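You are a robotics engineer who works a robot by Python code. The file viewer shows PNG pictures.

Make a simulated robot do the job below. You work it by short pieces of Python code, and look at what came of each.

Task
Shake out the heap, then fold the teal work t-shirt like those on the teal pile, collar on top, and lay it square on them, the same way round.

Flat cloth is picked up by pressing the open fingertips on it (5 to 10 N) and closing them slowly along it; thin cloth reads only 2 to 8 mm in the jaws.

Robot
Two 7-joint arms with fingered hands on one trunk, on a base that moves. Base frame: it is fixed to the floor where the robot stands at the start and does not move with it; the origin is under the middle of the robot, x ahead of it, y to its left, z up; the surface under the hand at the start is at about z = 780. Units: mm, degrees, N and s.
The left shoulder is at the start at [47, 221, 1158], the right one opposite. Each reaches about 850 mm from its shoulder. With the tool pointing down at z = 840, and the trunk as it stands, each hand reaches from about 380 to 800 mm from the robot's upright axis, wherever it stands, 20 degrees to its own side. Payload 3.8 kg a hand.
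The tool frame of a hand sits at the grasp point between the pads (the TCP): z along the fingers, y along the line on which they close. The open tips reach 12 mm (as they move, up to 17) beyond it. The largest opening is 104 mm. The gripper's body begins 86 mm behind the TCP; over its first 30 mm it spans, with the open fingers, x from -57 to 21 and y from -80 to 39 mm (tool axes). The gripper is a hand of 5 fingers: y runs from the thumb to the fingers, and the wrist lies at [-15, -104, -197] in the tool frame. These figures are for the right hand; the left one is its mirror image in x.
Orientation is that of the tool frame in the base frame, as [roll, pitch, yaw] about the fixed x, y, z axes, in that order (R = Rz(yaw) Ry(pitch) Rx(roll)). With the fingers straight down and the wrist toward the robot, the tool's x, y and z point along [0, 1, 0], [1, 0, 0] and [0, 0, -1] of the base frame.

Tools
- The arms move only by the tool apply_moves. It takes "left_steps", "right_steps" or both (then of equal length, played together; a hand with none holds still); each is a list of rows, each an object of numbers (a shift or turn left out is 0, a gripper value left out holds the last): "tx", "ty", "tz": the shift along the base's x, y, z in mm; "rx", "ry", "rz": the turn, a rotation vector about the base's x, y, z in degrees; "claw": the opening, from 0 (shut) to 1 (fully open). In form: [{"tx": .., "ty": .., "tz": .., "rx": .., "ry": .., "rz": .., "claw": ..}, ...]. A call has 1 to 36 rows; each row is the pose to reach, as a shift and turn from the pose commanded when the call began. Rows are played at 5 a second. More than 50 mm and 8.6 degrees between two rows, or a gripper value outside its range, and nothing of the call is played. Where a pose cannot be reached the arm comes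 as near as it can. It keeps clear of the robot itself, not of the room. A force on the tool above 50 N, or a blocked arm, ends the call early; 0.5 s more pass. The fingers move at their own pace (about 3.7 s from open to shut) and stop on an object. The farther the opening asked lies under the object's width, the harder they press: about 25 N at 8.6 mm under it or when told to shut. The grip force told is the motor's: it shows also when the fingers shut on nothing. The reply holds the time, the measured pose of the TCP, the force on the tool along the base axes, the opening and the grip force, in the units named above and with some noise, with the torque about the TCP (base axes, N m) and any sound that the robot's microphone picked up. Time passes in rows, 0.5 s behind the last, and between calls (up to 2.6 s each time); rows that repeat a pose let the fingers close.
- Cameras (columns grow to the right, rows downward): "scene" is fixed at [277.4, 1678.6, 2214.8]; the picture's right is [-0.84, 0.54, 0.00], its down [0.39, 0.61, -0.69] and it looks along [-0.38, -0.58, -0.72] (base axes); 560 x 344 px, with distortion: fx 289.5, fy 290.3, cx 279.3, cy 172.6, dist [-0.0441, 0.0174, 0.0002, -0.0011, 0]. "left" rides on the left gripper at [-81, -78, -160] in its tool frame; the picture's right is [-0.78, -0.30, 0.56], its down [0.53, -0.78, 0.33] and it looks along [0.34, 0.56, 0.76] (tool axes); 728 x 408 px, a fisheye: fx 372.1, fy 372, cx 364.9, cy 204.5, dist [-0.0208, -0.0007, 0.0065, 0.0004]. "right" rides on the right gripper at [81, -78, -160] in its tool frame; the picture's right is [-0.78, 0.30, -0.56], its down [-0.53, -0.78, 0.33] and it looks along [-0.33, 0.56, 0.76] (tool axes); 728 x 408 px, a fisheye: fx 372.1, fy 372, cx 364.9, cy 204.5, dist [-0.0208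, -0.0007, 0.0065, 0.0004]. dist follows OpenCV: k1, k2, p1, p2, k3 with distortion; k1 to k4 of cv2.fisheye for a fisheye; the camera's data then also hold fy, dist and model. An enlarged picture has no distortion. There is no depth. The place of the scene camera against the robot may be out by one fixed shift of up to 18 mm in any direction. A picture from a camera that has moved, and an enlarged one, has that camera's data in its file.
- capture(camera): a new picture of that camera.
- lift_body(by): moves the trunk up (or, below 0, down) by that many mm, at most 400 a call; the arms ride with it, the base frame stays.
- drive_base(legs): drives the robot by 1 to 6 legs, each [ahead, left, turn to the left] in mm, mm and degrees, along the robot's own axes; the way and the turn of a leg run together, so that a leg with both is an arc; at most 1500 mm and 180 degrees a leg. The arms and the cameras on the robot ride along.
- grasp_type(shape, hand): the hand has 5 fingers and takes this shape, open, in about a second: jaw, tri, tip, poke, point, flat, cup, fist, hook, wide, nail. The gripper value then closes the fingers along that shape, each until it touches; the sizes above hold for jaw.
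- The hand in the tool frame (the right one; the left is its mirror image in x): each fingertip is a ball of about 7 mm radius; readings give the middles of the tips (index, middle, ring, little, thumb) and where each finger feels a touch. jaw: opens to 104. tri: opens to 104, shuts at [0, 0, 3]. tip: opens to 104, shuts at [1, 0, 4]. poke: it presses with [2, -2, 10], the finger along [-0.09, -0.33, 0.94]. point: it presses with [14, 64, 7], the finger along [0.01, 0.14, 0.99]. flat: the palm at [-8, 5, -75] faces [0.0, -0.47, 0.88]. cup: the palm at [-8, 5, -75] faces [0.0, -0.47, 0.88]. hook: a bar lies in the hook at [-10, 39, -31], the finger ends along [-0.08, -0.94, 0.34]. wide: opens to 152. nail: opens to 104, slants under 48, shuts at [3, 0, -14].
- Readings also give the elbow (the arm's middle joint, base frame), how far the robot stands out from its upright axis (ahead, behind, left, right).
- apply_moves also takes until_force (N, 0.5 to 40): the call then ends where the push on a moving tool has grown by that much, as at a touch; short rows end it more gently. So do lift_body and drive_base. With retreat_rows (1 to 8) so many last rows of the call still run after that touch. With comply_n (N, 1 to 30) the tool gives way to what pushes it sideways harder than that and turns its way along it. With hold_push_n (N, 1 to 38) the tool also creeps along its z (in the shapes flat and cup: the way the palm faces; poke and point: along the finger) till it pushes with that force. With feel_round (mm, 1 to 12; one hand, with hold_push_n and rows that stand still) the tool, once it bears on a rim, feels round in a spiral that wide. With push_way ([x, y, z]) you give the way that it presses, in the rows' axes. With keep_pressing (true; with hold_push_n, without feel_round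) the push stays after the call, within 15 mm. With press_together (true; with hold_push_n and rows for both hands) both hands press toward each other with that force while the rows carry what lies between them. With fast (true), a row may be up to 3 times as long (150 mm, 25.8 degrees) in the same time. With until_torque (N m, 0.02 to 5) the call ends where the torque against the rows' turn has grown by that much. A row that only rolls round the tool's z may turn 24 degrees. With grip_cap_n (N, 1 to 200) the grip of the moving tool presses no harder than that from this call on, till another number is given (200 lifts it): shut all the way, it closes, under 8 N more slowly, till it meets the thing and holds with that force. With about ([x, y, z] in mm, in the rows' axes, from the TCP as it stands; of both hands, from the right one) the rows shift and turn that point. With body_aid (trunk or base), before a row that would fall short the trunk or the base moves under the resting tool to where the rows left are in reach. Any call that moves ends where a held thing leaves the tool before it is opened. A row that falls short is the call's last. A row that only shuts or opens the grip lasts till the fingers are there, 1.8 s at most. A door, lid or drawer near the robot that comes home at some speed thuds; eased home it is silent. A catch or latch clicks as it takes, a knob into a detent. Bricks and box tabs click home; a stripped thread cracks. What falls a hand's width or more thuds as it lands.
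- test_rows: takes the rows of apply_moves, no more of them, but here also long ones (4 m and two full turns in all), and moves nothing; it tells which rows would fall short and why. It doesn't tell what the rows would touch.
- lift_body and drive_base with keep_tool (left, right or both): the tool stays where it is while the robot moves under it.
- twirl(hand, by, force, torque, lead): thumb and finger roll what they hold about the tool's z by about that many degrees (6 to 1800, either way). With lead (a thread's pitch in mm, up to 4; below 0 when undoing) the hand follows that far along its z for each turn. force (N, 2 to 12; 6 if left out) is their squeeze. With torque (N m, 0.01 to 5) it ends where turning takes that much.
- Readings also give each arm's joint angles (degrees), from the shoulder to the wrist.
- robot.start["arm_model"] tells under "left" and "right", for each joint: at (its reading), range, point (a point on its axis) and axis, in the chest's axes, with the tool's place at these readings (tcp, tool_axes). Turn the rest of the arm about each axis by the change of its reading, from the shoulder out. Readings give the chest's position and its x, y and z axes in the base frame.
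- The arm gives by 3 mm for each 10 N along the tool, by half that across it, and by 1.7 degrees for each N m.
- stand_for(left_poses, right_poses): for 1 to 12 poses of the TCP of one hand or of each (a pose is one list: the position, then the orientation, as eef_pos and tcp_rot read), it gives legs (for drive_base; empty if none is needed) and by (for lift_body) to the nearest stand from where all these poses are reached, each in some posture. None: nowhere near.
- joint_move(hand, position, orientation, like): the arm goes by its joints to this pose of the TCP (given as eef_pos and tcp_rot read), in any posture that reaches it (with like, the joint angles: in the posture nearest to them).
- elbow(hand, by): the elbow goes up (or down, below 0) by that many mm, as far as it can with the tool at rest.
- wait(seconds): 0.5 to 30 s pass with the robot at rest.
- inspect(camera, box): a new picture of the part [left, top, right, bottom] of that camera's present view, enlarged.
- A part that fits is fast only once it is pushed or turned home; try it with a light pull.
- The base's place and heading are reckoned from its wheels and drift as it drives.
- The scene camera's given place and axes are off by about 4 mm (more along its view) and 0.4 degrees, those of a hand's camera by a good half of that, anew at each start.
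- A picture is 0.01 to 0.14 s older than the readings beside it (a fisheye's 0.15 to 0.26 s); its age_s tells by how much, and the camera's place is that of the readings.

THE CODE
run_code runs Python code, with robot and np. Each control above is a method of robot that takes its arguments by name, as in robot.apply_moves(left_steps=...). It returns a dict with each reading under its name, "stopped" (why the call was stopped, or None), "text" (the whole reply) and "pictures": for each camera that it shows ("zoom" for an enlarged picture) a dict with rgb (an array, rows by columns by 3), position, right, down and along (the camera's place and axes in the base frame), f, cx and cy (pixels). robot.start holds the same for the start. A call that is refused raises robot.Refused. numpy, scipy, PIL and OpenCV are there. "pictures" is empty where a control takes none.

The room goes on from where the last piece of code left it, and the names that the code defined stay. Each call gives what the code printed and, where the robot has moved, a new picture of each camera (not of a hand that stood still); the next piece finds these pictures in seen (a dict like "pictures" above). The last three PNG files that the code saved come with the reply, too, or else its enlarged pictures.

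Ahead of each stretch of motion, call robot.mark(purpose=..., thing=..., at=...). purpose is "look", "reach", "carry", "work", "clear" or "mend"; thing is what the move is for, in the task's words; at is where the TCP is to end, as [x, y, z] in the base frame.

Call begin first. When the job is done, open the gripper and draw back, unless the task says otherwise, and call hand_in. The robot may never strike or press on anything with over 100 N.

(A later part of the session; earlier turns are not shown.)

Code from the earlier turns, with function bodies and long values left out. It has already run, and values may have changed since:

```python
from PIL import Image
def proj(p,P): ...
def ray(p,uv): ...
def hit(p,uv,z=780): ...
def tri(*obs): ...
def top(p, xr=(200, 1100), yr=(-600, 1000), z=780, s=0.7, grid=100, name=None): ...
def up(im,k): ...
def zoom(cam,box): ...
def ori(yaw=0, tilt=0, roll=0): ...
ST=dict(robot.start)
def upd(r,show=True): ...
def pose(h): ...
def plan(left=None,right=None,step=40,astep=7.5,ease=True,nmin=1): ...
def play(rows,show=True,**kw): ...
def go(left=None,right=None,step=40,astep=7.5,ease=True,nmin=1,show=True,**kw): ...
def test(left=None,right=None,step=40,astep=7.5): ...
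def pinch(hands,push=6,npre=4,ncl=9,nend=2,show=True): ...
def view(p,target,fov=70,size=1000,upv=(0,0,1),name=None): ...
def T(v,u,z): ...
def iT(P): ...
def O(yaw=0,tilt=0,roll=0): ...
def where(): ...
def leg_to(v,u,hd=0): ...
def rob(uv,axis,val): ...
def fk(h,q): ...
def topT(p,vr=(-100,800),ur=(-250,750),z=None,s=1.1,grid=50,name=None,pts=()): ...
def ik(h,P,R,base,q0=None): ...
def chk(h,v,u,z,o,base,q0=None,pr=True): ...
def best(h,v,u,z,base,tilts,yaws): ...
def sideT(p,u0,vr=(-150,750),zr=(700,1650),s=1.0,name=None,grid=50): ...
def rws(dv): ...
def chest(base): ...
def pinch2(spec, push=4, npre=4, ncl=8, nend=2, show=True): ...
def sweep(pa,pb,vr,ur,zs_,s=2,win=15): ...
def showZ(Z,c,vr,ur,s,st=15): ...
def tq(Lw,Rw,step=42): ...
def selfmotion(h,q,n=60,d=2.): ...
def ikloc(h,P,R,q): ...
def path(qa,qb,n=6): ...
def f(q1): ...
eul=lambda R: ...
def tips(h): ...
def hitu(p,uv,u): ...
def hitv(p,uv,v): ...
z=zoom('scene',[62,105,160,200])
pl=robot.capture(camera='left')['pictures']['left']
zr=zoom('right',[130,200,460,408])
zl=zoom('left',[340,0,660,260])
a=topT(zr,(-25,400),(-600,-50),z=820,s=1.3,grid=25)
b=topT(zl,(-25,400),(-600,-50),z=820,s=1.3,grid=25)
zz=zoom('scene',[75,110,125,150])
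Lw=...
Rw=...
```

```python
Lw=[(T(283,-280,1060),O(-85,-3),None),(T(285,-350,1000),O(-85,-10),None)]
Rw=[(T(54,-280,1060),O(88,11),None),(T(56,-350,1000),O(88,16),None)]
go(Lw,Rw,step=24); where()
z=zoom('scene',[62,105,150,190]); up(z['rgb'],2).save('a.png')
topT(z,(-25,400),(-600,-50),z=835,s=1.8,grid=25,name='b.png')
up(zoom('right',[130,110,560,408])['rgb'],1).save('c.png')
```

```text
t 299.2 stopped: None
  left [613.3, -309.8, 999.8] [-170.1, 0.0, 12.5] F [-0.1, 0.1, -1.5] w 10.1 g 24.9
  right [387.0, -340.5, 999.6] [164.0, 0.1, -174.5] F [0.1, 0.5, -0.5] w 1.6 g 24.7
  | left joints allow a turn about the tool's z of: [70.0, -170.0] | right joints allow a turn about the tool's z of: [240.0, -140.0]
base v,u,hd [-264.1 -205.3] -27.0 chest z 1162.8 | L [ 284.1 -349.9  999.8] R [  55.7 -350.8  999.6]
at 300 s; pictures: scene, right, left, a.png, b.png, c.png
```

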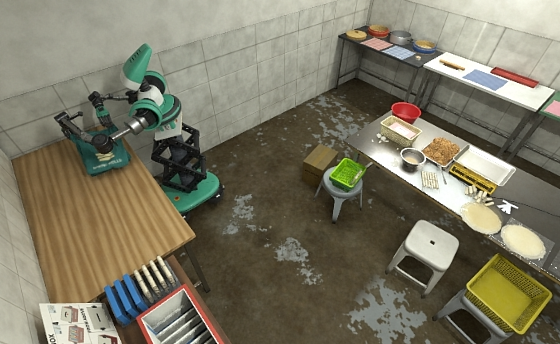

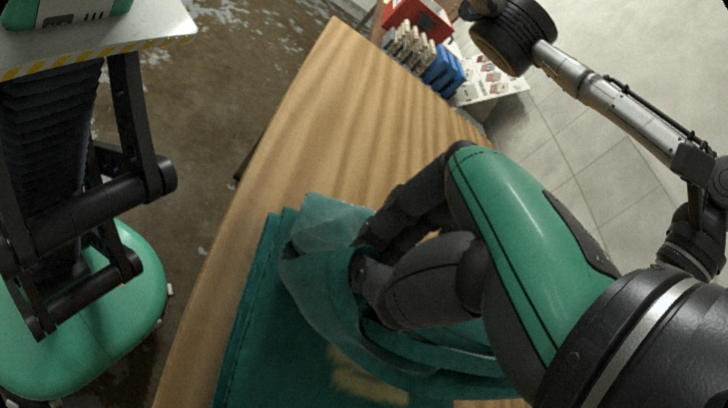

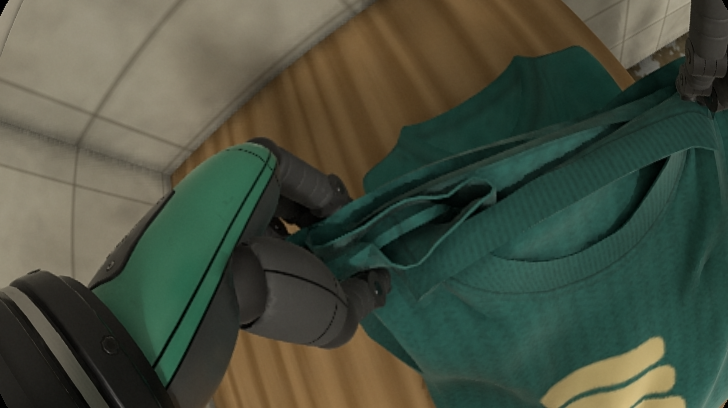

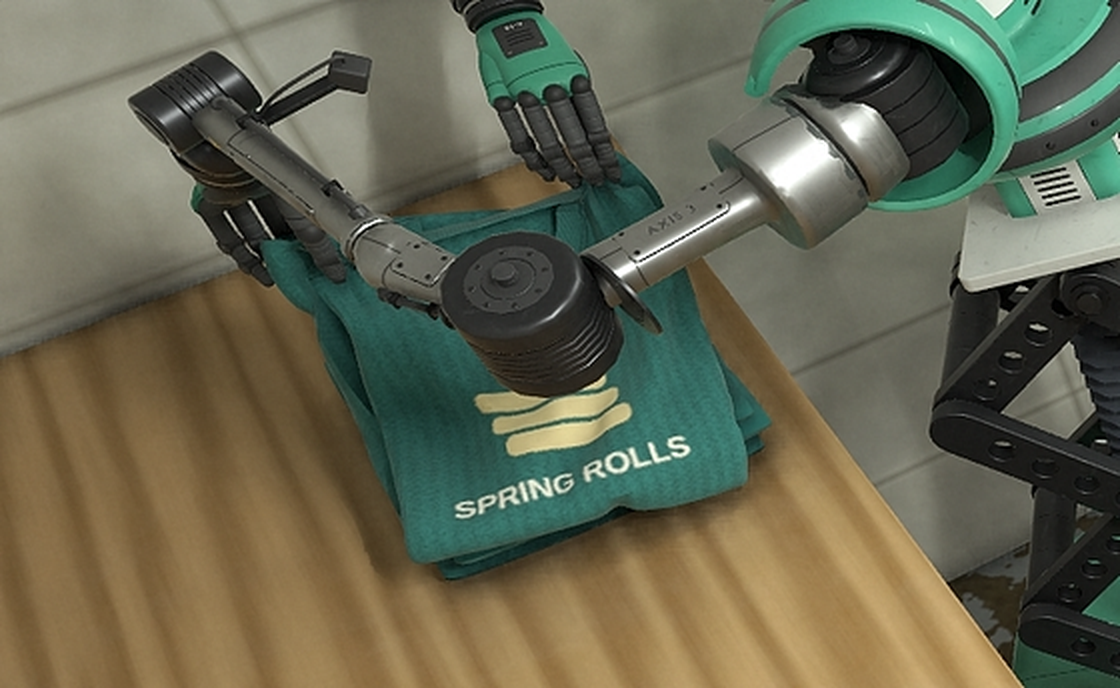

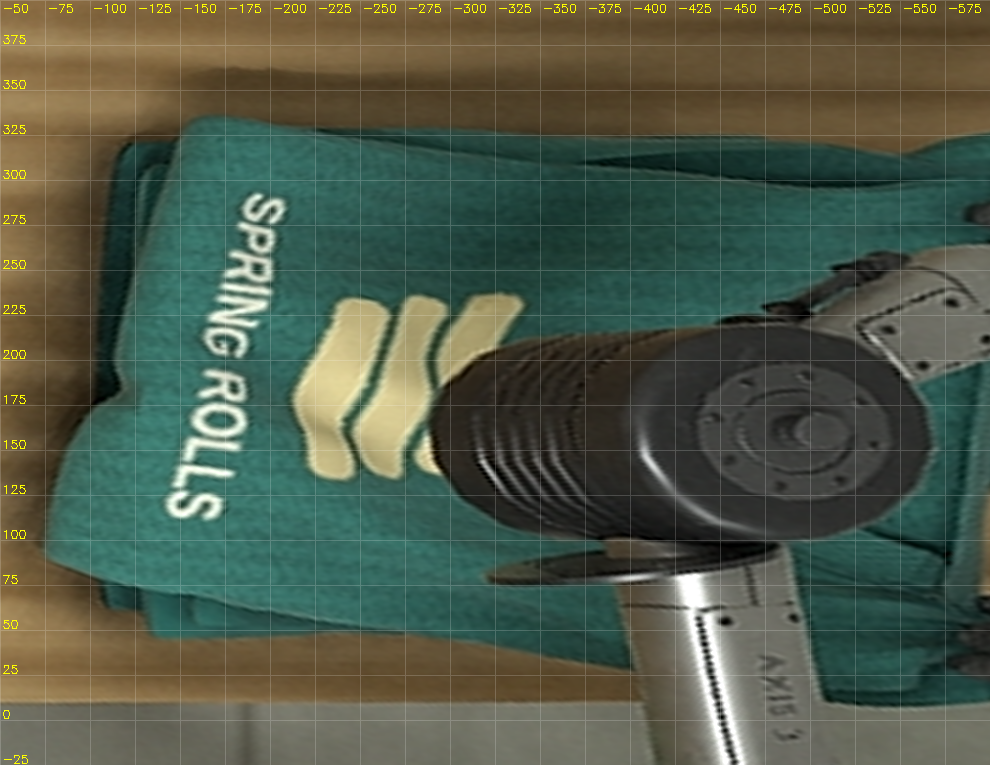

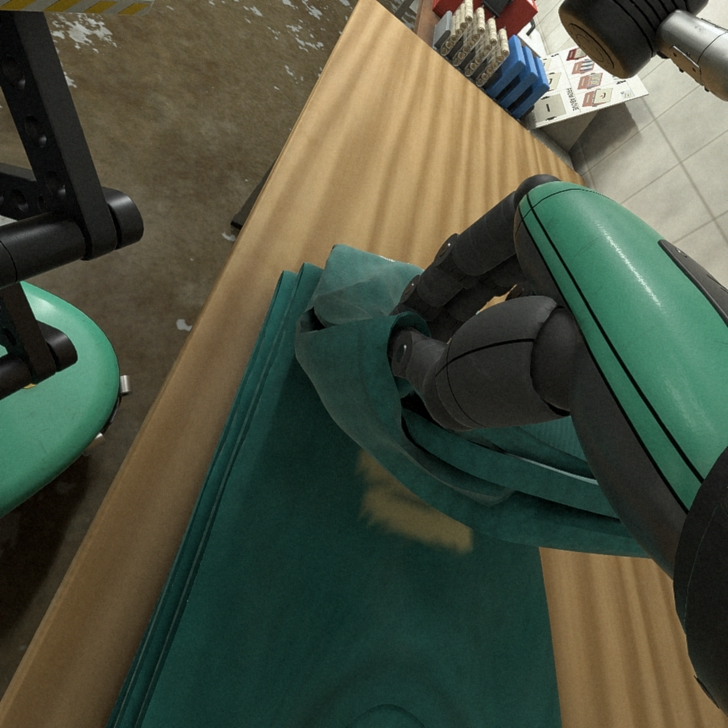

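```python
Lw=[(T(284,-388,962),O(-88,-13),None)]
Rw=[(T(57,-425,975),O(84,19),None)]
if tq(Lw,Rw,16):
    go(Lw,Rw,step=16); where()
    z=zoom('scene',[62,105,150,190]); up(z['rgb'],2).save('a.png')
    topT(z,(-25,400),(-600,-50),z=835,s=1.8,grid=25,name='b.png')
    up(zoom('right',[130,110,560,408])['rgb'],1).save('c.png')
```

```text
7 ['every row is in reach']
t 302.8 stopped: None
  left [618.8, -347.3, 962.2] [-167.1, 0.2, 9.8] F [0.3, -0.1, -1.0] w 9.8 g 25.0
  right [398.0, -413.1, 975.0] [161.3, -0.4, -178.5] F [0.2, 0.7, -0.6] w 1.6 g 25.0
  | left joints allow a turn about the tool's z of: [60.0, -160.0] | right joints allow a turn about the tool's z of: [200.0, -130.0]
base v,u,hd [-264.1 -205.3] -27.0 chest z 1161.9 | L [ 284.6 -387.8  962.2] R [  57.1 -424.2  975. ]
at 304 s; pictures: scene, right, left, a.png, b.png, c.png
```

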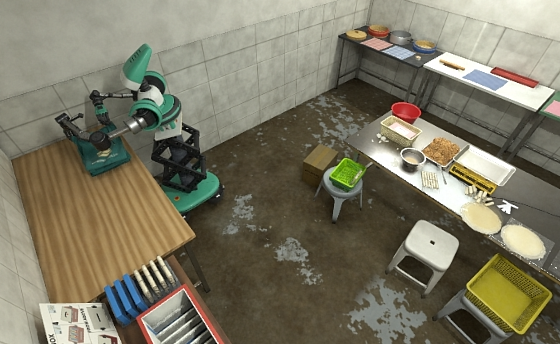

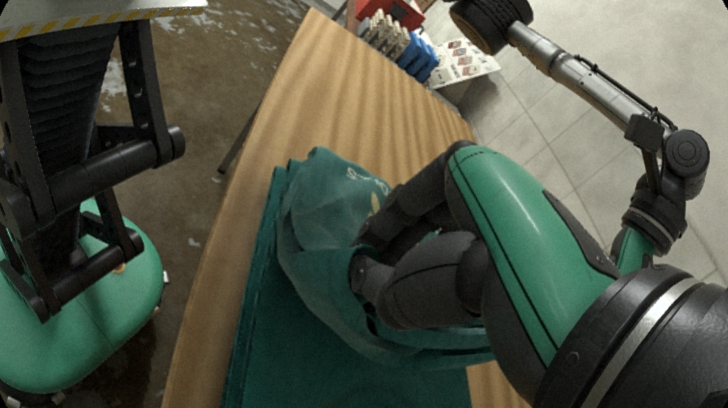

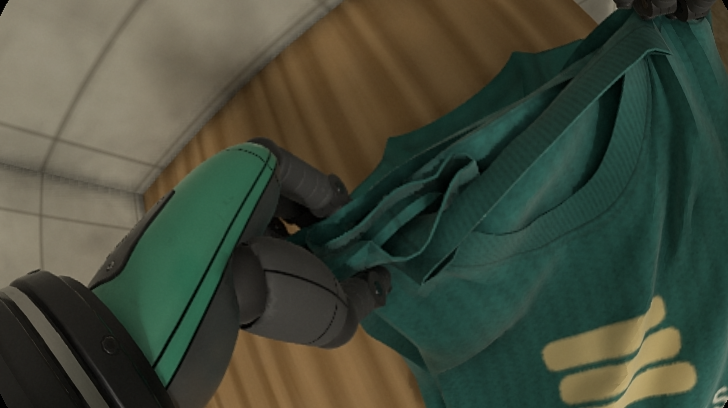

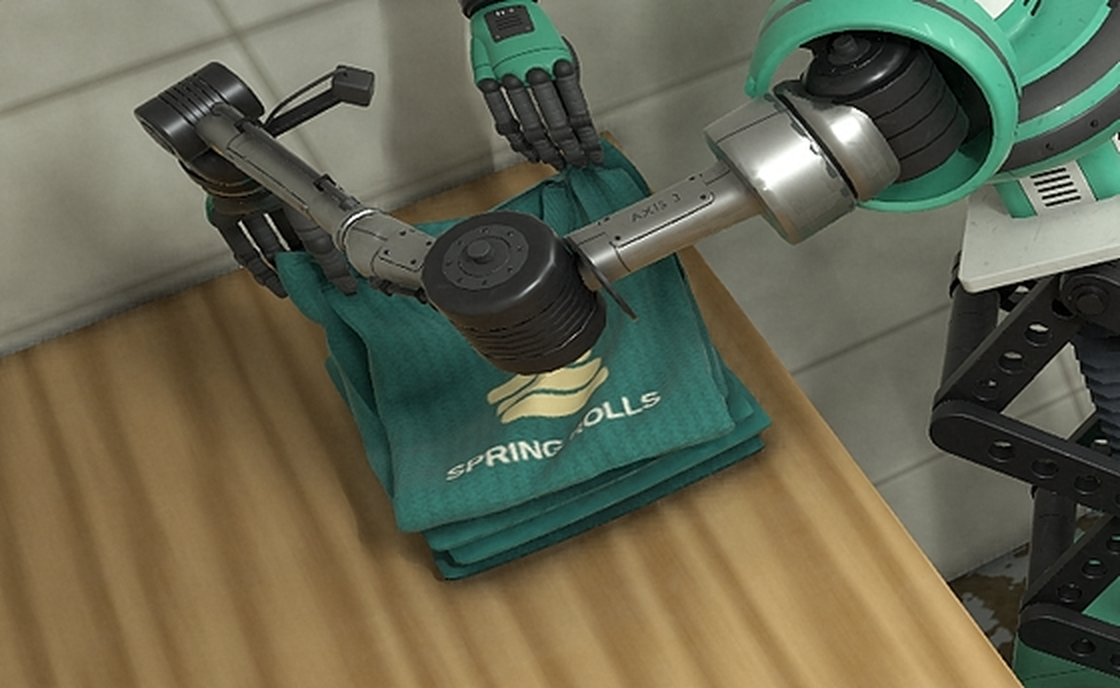

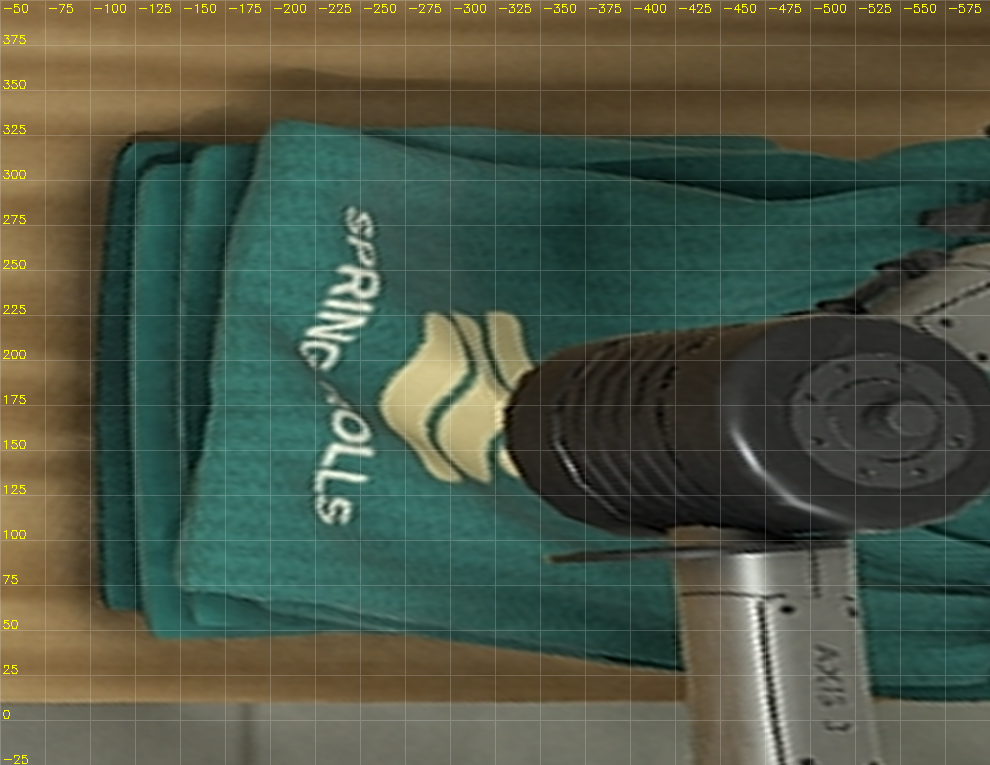

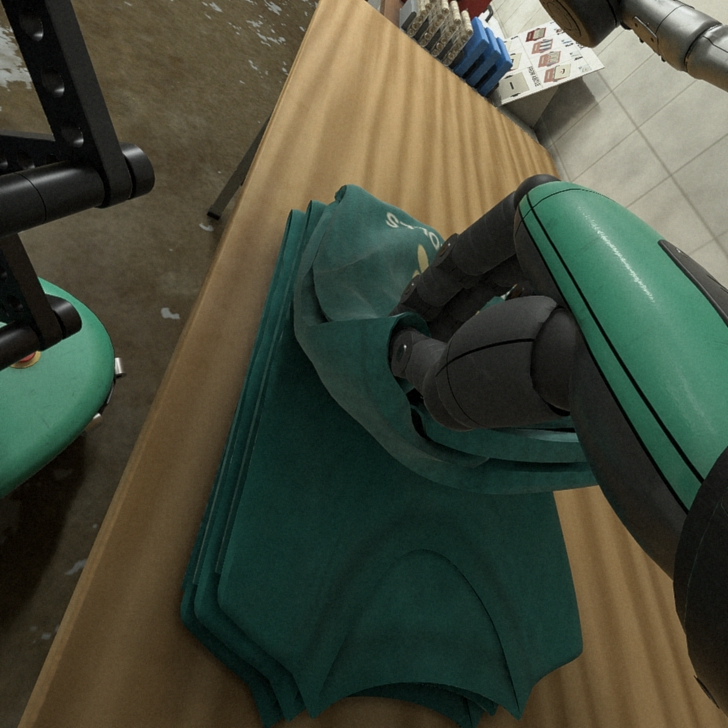

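```python
Lw=[(T(289,-425,915),O(-88,-18),None),(T(294,-452,872),O(-88,-24),None)]
Rw=[(T(62,-462,920),O(84,24),None),(T(67,-490,870),O(84,28),None)]
if tq(Lw,Rw,18):
    go(Lw,Rw,step=18); where()
    z=zoom('scene',[62,105,150,190]); up(z['rgb'],2).save('a.png')
    topT(z,(-25,400),(-650,-100),z=845,s=1.8,grid=25,name='b.png')
    up(zoom('right',[130,60,560,408])['rgb'],1).save('c.png')
```

```text
9 ['every row is in reach']
t 305.9 stopped: None
  left [636.3, -410.1, 872.0] [-155.8, -0.2, 9.4] F [0.1, 0.6, -0.3] w 9.8 g 24.6
  right [416.0, -476.8, 870.5] [151.6, 0.4, -178.7] F [0.2, 1.1, 0.3] w 1.6 g 25.2
  | left joints allow a turn about the tool's z of: [10.0, -110.0] | right joints allow a turn about the tool's z of: [230.0, -110.0]
base v,u,hd [-264.1 -205.3] -27.0 chest z 1162.0 | L [ 293.8 -452.3  872. ] R [  66.7 -489.7  870.5]
at 306 s; pictures: scene, right, left, a.png, b.png, c.png
```

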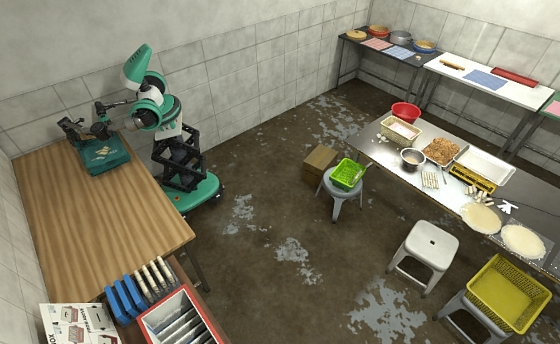

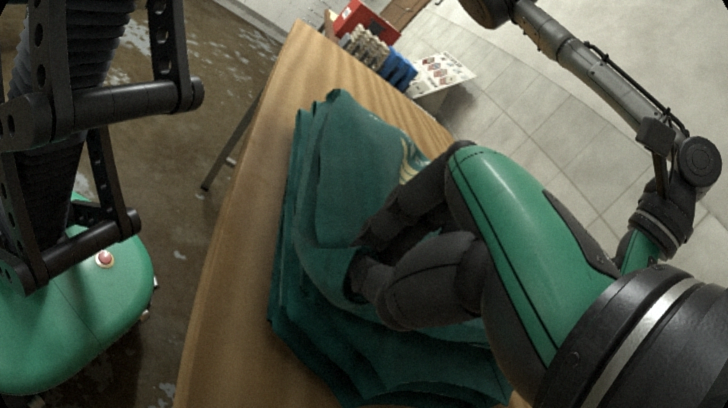

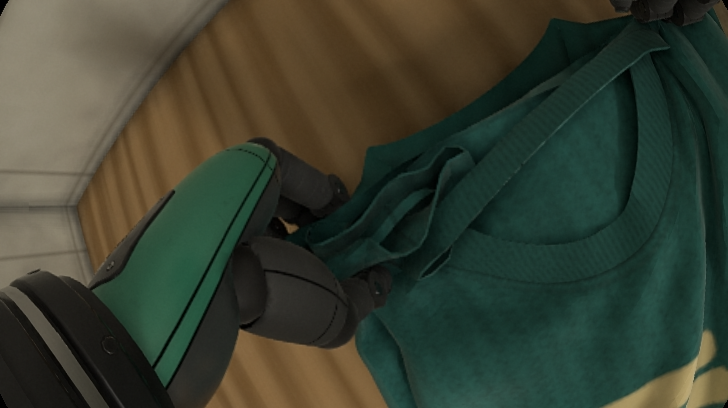

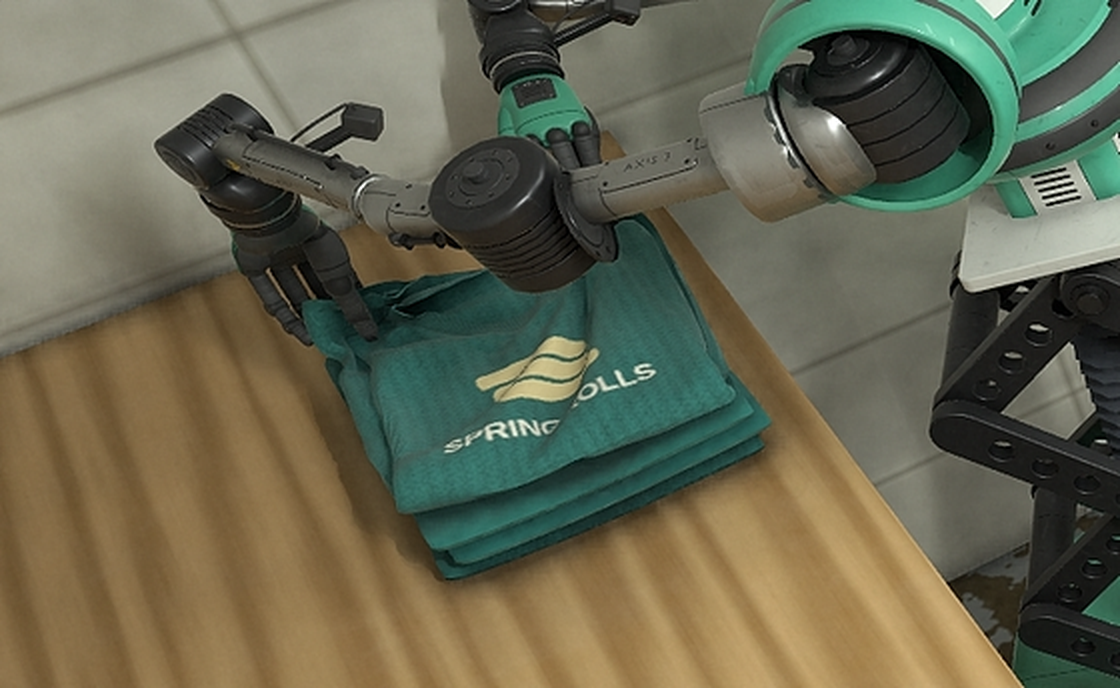

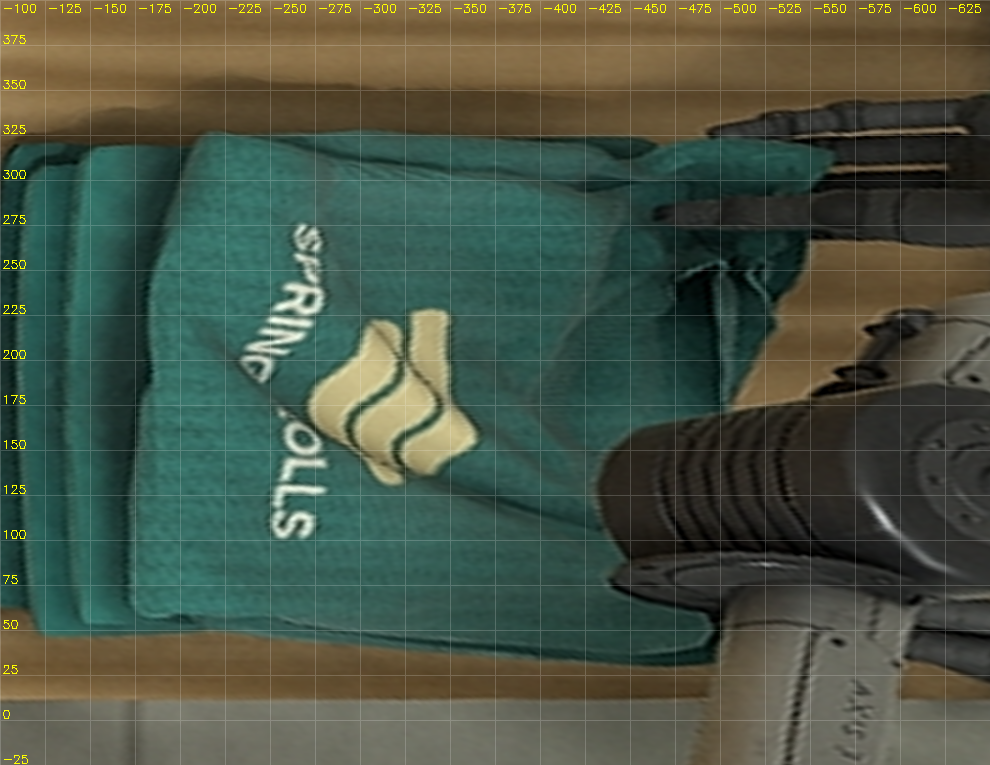

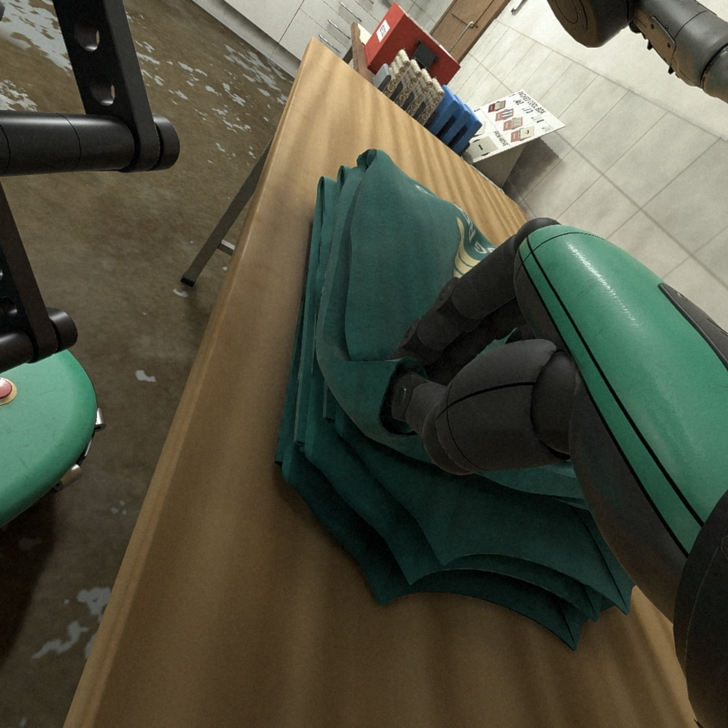

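```python
Lw=[(T(302,-455,869),O(-88,-25),None)]; Rw=[(T(76,-490,867),O(84,28),None)]
if tq(Lw,Rw,5):
    go(Lw,Rw,step=5,ease=False)
    robot.mark(purpose='clear',thing='folded t-shirt on the teal pile',at=list(T(302,-470,866)))
    Lw=[(T(302,-468,866),None,.32)]; Rw=[(T(76,-503,864),O(84,24),.32)]
    rows=plan(Lw,Rw,nmin=7,ease=False)
    print(robot.test_rows(**rows)['text'].split('\n')[0])
    play(rows); where()
    z=zoom('scene',[62,105,150,190]); up(z['rgb'],2).save('a.png')
    up(zoom('left',[260,0,728,408])['rgb'],1).save('b.png')
    up(zoom('right',[200,60,560,408])['rgb'],1).save('c.png')
```

```text
4 ['every row is in reach']
t 306.7 stopped: None
  left [644.4, -411.3, 869.1] [-155.0, 0.2, 9.4] F [-0.6, 0.5, 0.0] w 9.8 g 25.3
  right [425.5, -476.6, 867.4] [152.0, 0.0, -178.5] F [0.0, 0.7, 0.5] w 1.6 g 25.1
  | left joints allow a turn about the tool's z of: [10.0, -100.0] | right joints allow a turn about the tool's z of: [230.0, -100.0]
every row is in reach
t 308.6 stopped: None
  left [647.2, -425.6, 866.4] [-155.0, 0.2, 9.4] F [0.4, 0.2, -0.7] w 32.8 g 0.1
  right [427.1, -489.4, 863.7] [155.8, -0.1, -178.6] F [0.0, 0.1, 0.1] w 32.8 g 0.1
  | left joints allow a turn about the tool's z of: [0.0, -90.0] | right joints allow a turn about the tool's z of: [230.0, -100.0]
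base v,u,hd [-264.1 -205.3] -27.0 chest z 1162.9 | L [ 302.6 -469.1  866.4] R [  76.  -503.6  863.7]
at 309 s; pictures: scene, right, left, a.png, b.png, c.png
```

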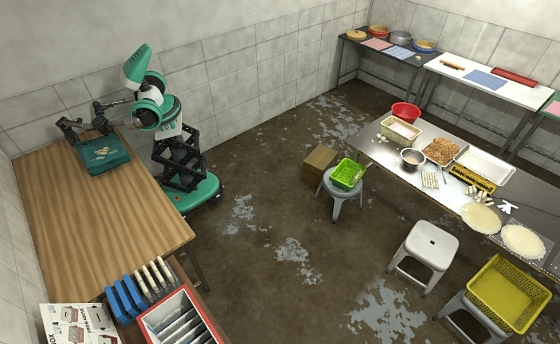

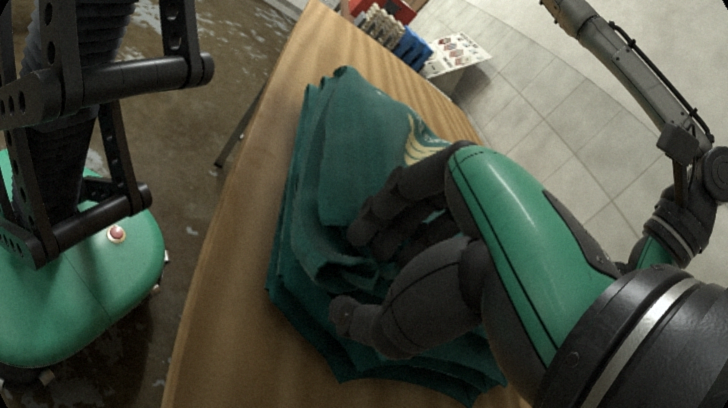

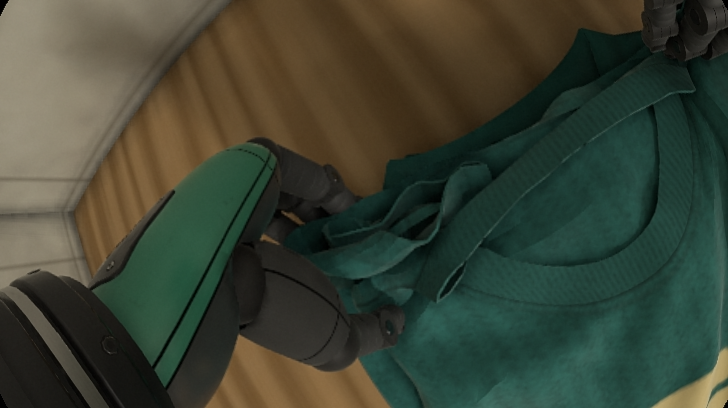

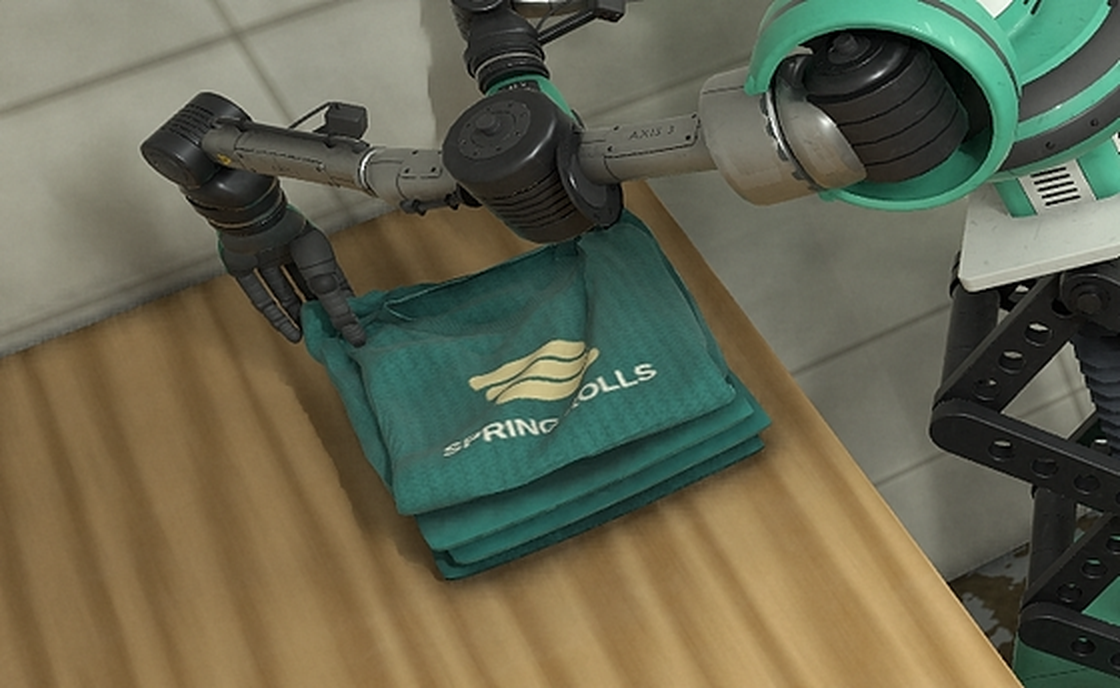

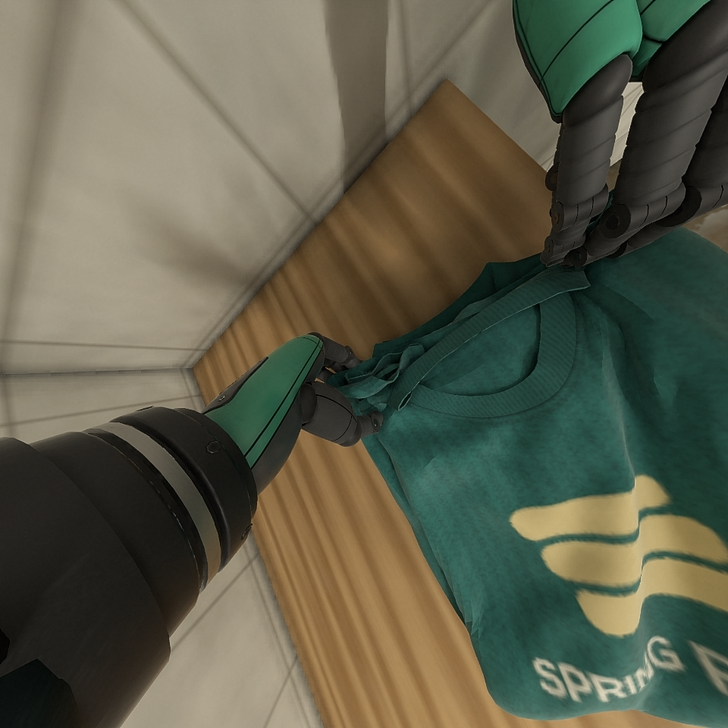

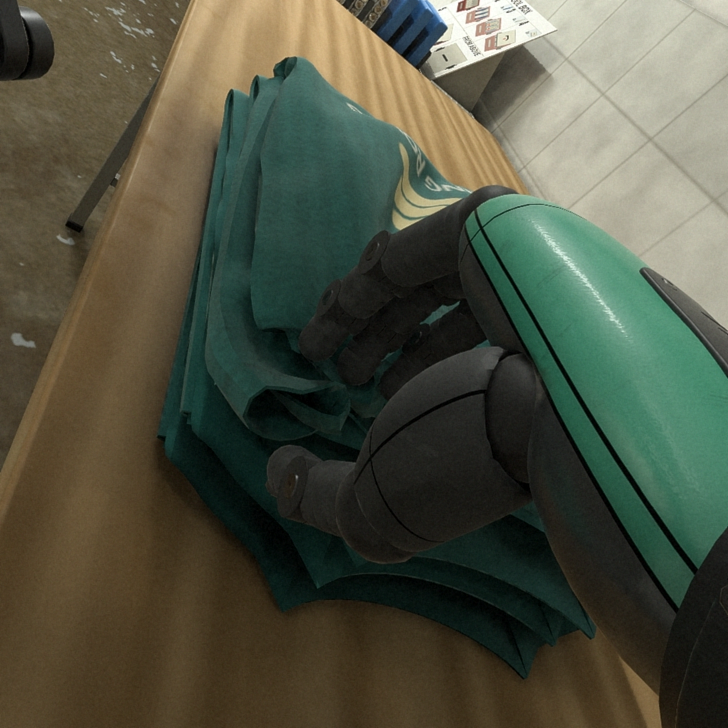

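```python
robot.mark(purpose='work',thing='t-shirt collar and shoulders: stroke them flat',at=list(T(292,-520,862)))
Lw=[(T(293,-485,866),O(-82,-20),None),(T(290,-522,862),O(-76,-14),None)]
Rw=[(T(84,-518,860),O(84,20),None),(T(86,-548,855),O(84,14),None)]
if tq(Lw,Rw,10):
    go(Lw,Rw,step=10); where()
    z=zoom('scene',[62,105,150,190]); up(z['rgb'],2).save('a.png')
    up(zoom('left',[260,0,728,408])['rgb'],1).save('b.png')
    up(zoom('right',[200,60,560,408])['rgb'],1).save('c.png')
```

```text
8 ['every row is in reach']
t 310.6 stopped: None
  left [641.7, -479.0, 861.9] [-165.8, -0.2, 21.6] F [0.4, 0.3, -0.5] w 33.1 g 0.0
  right [442.7, -531.2, 854.5] [166.1, 0.0, -178.2] F [0.1, 0.5, -0.2] w 33.1 g 0.0
  | left joints allow a turn about the tool's z of: [10.0, -70.0] | right joints allow a turn about the tool's z of: [230.0, -100.0]
base v,u,hd [-264.1 -205.3] -27.0 chest z 1162.9 | L [ 290.1 -521.3  861.9] R [  86.  -547.1  854.5]
at 311 s; pictures: scene, right, left, a.png, b.png, c.png
```

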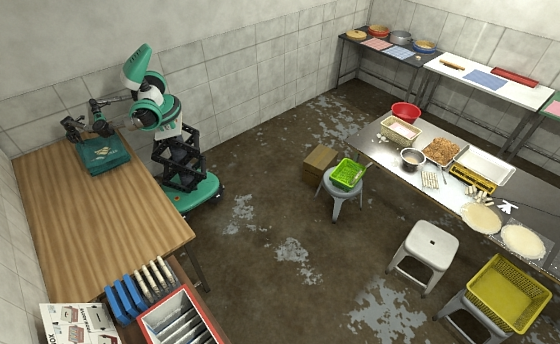

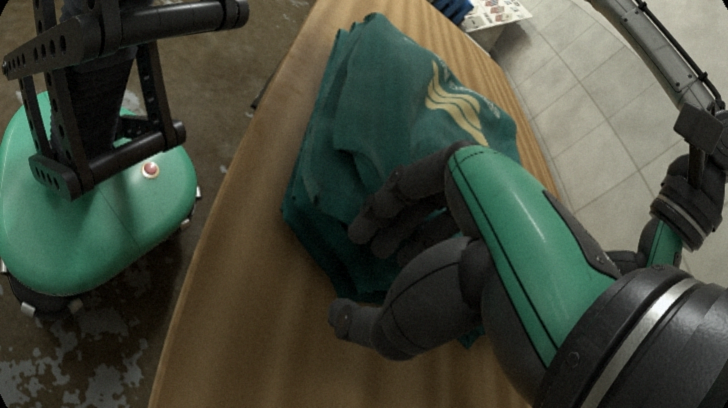

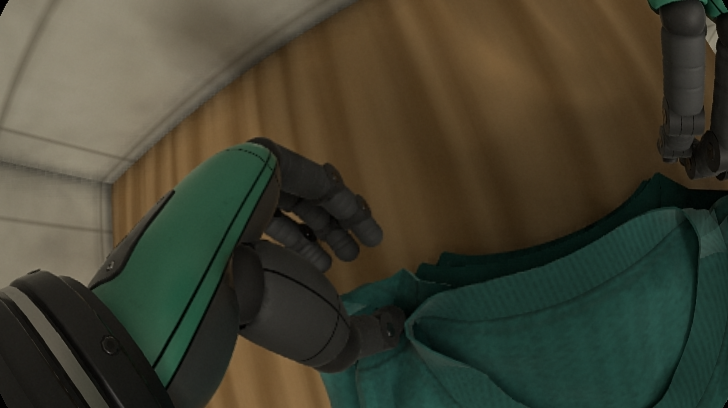

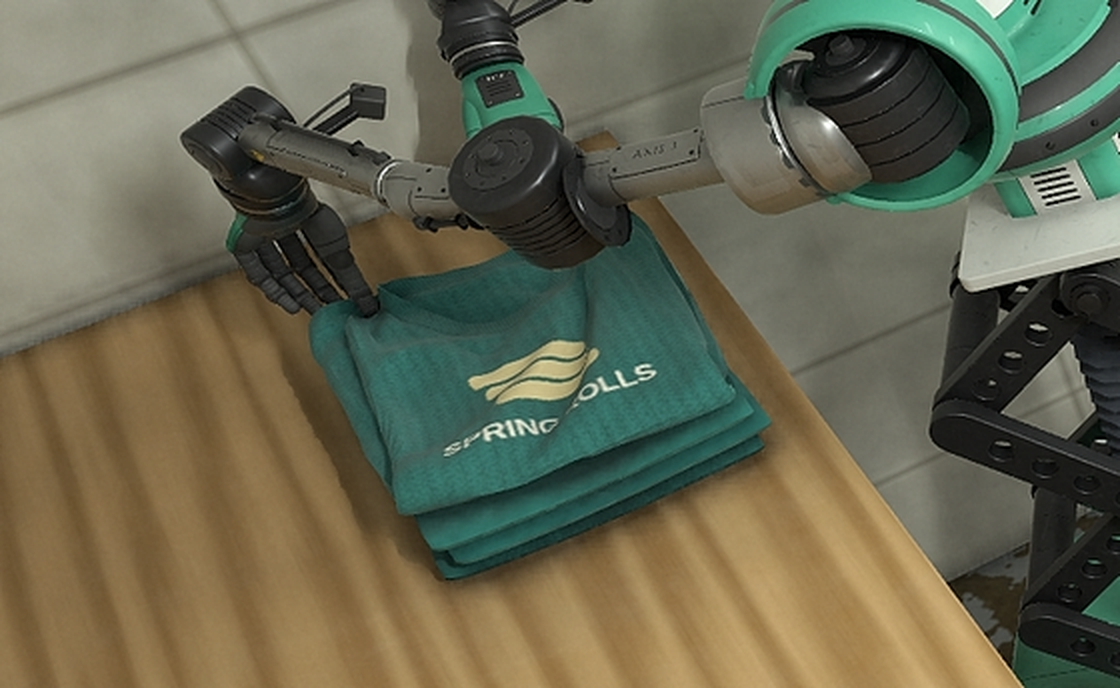

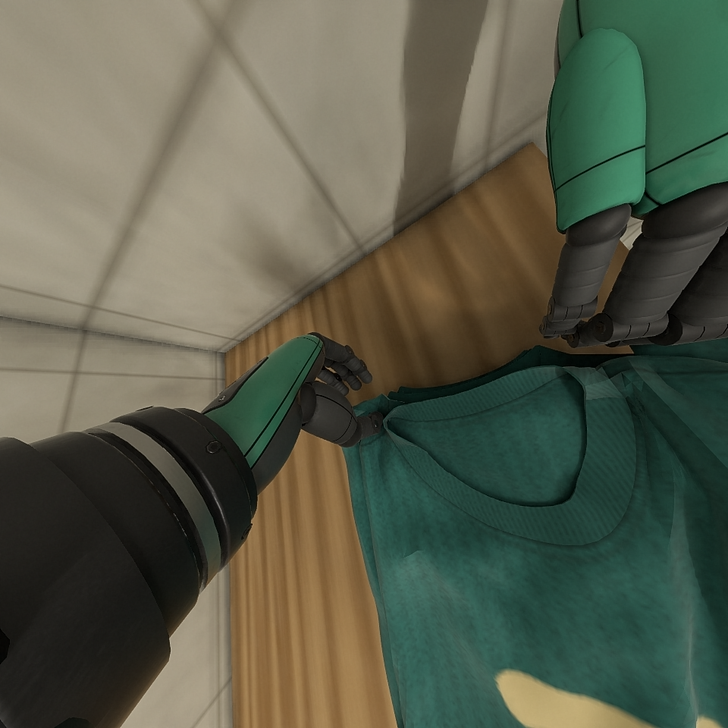

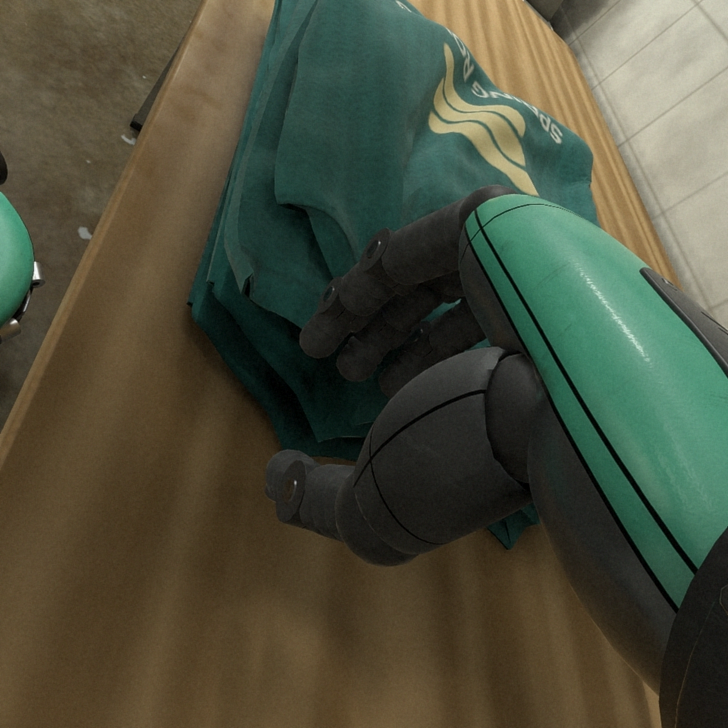

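```python
robot.mark(purpose='clear',thing='folded t-shirt on the teal pile',at=list(T(300,-450,1030)))
Lw=[(T(288,-538,866),O(-72,-10),None),(T(290,-528,925),O(-68,-4),.4),(T(305,-450,1030),O(-62,5),.5)]
Rw=[(T(86,-552,866),O(83,12),None),(T(75,-545,925),O(75,8),.4),(T(40,-520,1030),O(55,0),.5)]
if tq(Lw,Rw,26):
    go(Lw,Rw,step=26); where()
    pl=robot.capture(camera='left')['pictures']['left']; pr=robot.capture(camera='right')['pictures']['right']
    z=zoom('scene',[72,118,142,182]); up(z['rgb'],2).save('a.png')
    topT(z,(-25,400),(-650,-100),z=845,s=1.8,grid=25,name='b.png')
    a=topT(pl,(-25,400),(-600,-100),z=845,s=1.4,grid=25); b=topT(pr,(-25,400),(-600,-100),z=845,s=1.4,grid=25)
    Image.fromarray(np.hstack([a,b])).save('c.png')
```

```text
10 ['every row is in reach']
t 313.2 stopped: None
  left [647.4, -406.8, 1029.3] [174.6, -0.2, 35.5] F [0.3, 0.1, -0.5] w 51.1 g 0.0
  right [393.5, -510.8, 1030.5] [-179.7, 0.2, 152.2] F [0.3, 0.3, -0.1] w 51.1 g 0.0
  | left joints allow a turn about the tool's z of: [70.0, -130.0] | right joints allow a turn about the tool's z of: [210.0, -150.0]
base v,u,hd [-264.1 -205.3] -27.0 chest z 1162.6 | L [ 305.2 -450.5 1029.3] R [  39.9 -520.5 1030.5]
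at 313 s; pictures: scene, right, left, a.png, b.png, c.png
```

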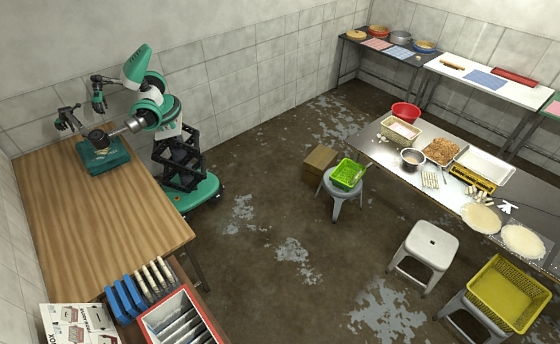

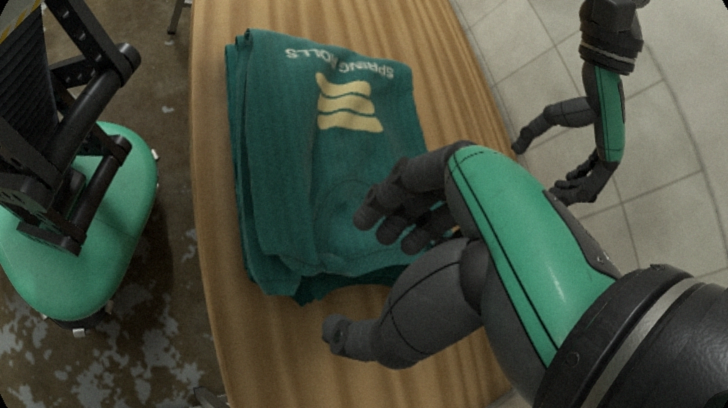

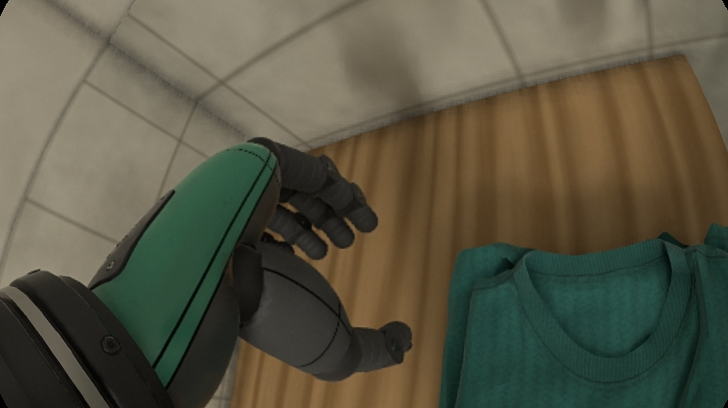

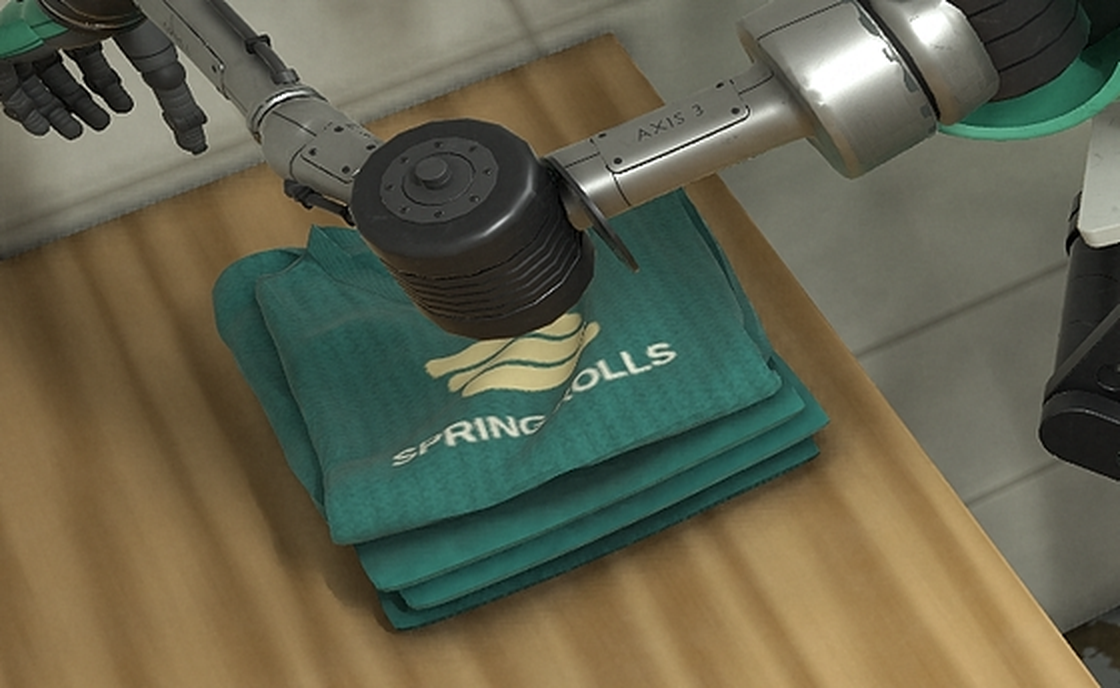

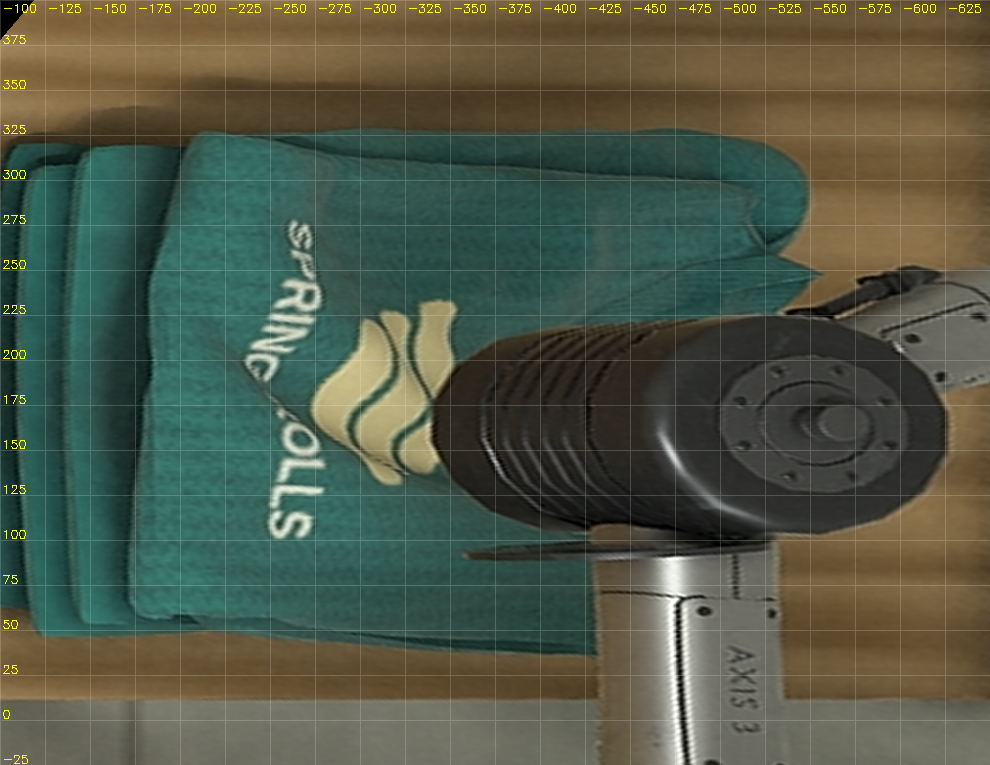

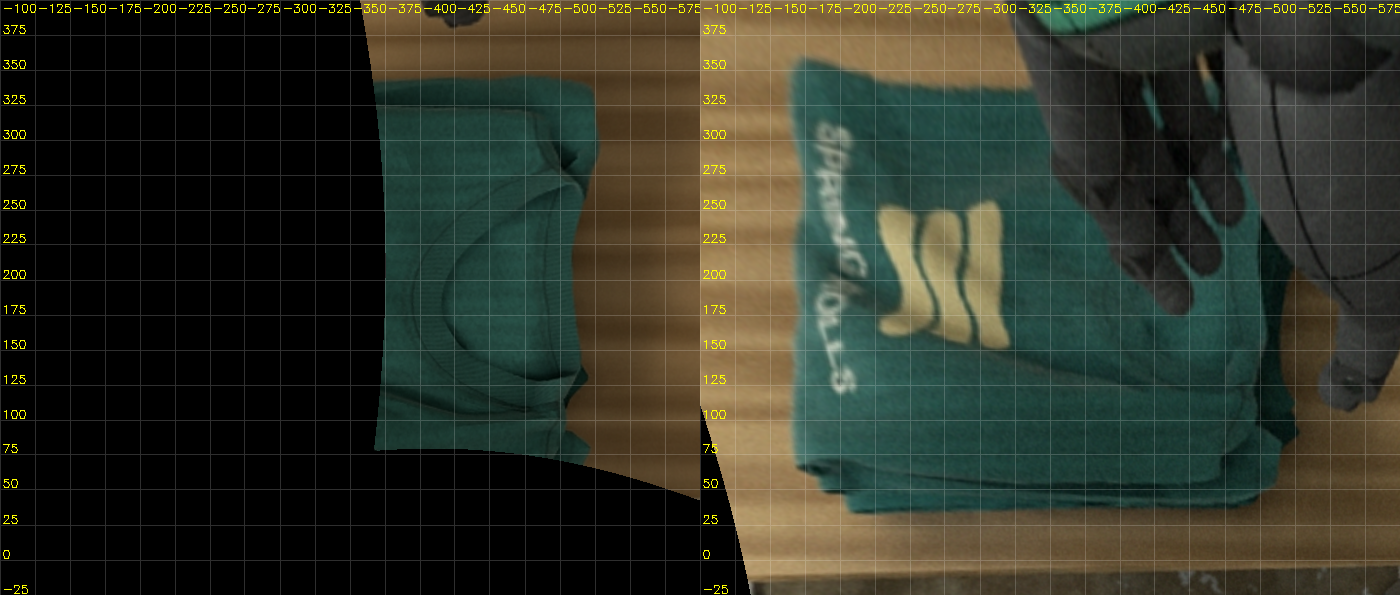

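```python
zs=z
zr=zoom('right',[205,10,470,320]); up(zr['rgb'],1.4).save('a.png') if False else Image.fromarray(zr['rgb']).resize((1092,1092),Image.BICUBIC).save('a.png')
zl=zoom('left',[425,200,728,408]); Image.fromarray(zl['rgb']).resize((1092,1092),Image.BICUBIC).save('b.png')
print(zr['rgb'].shape, iT(zr['position']), iT(zl['position']))
```

```text
(728, 728, 3) [ -71.1 -536.6 1190.1] [ 190.4 -405.8 1179.5]
at 313 s; pictures: a.png, b.png
```

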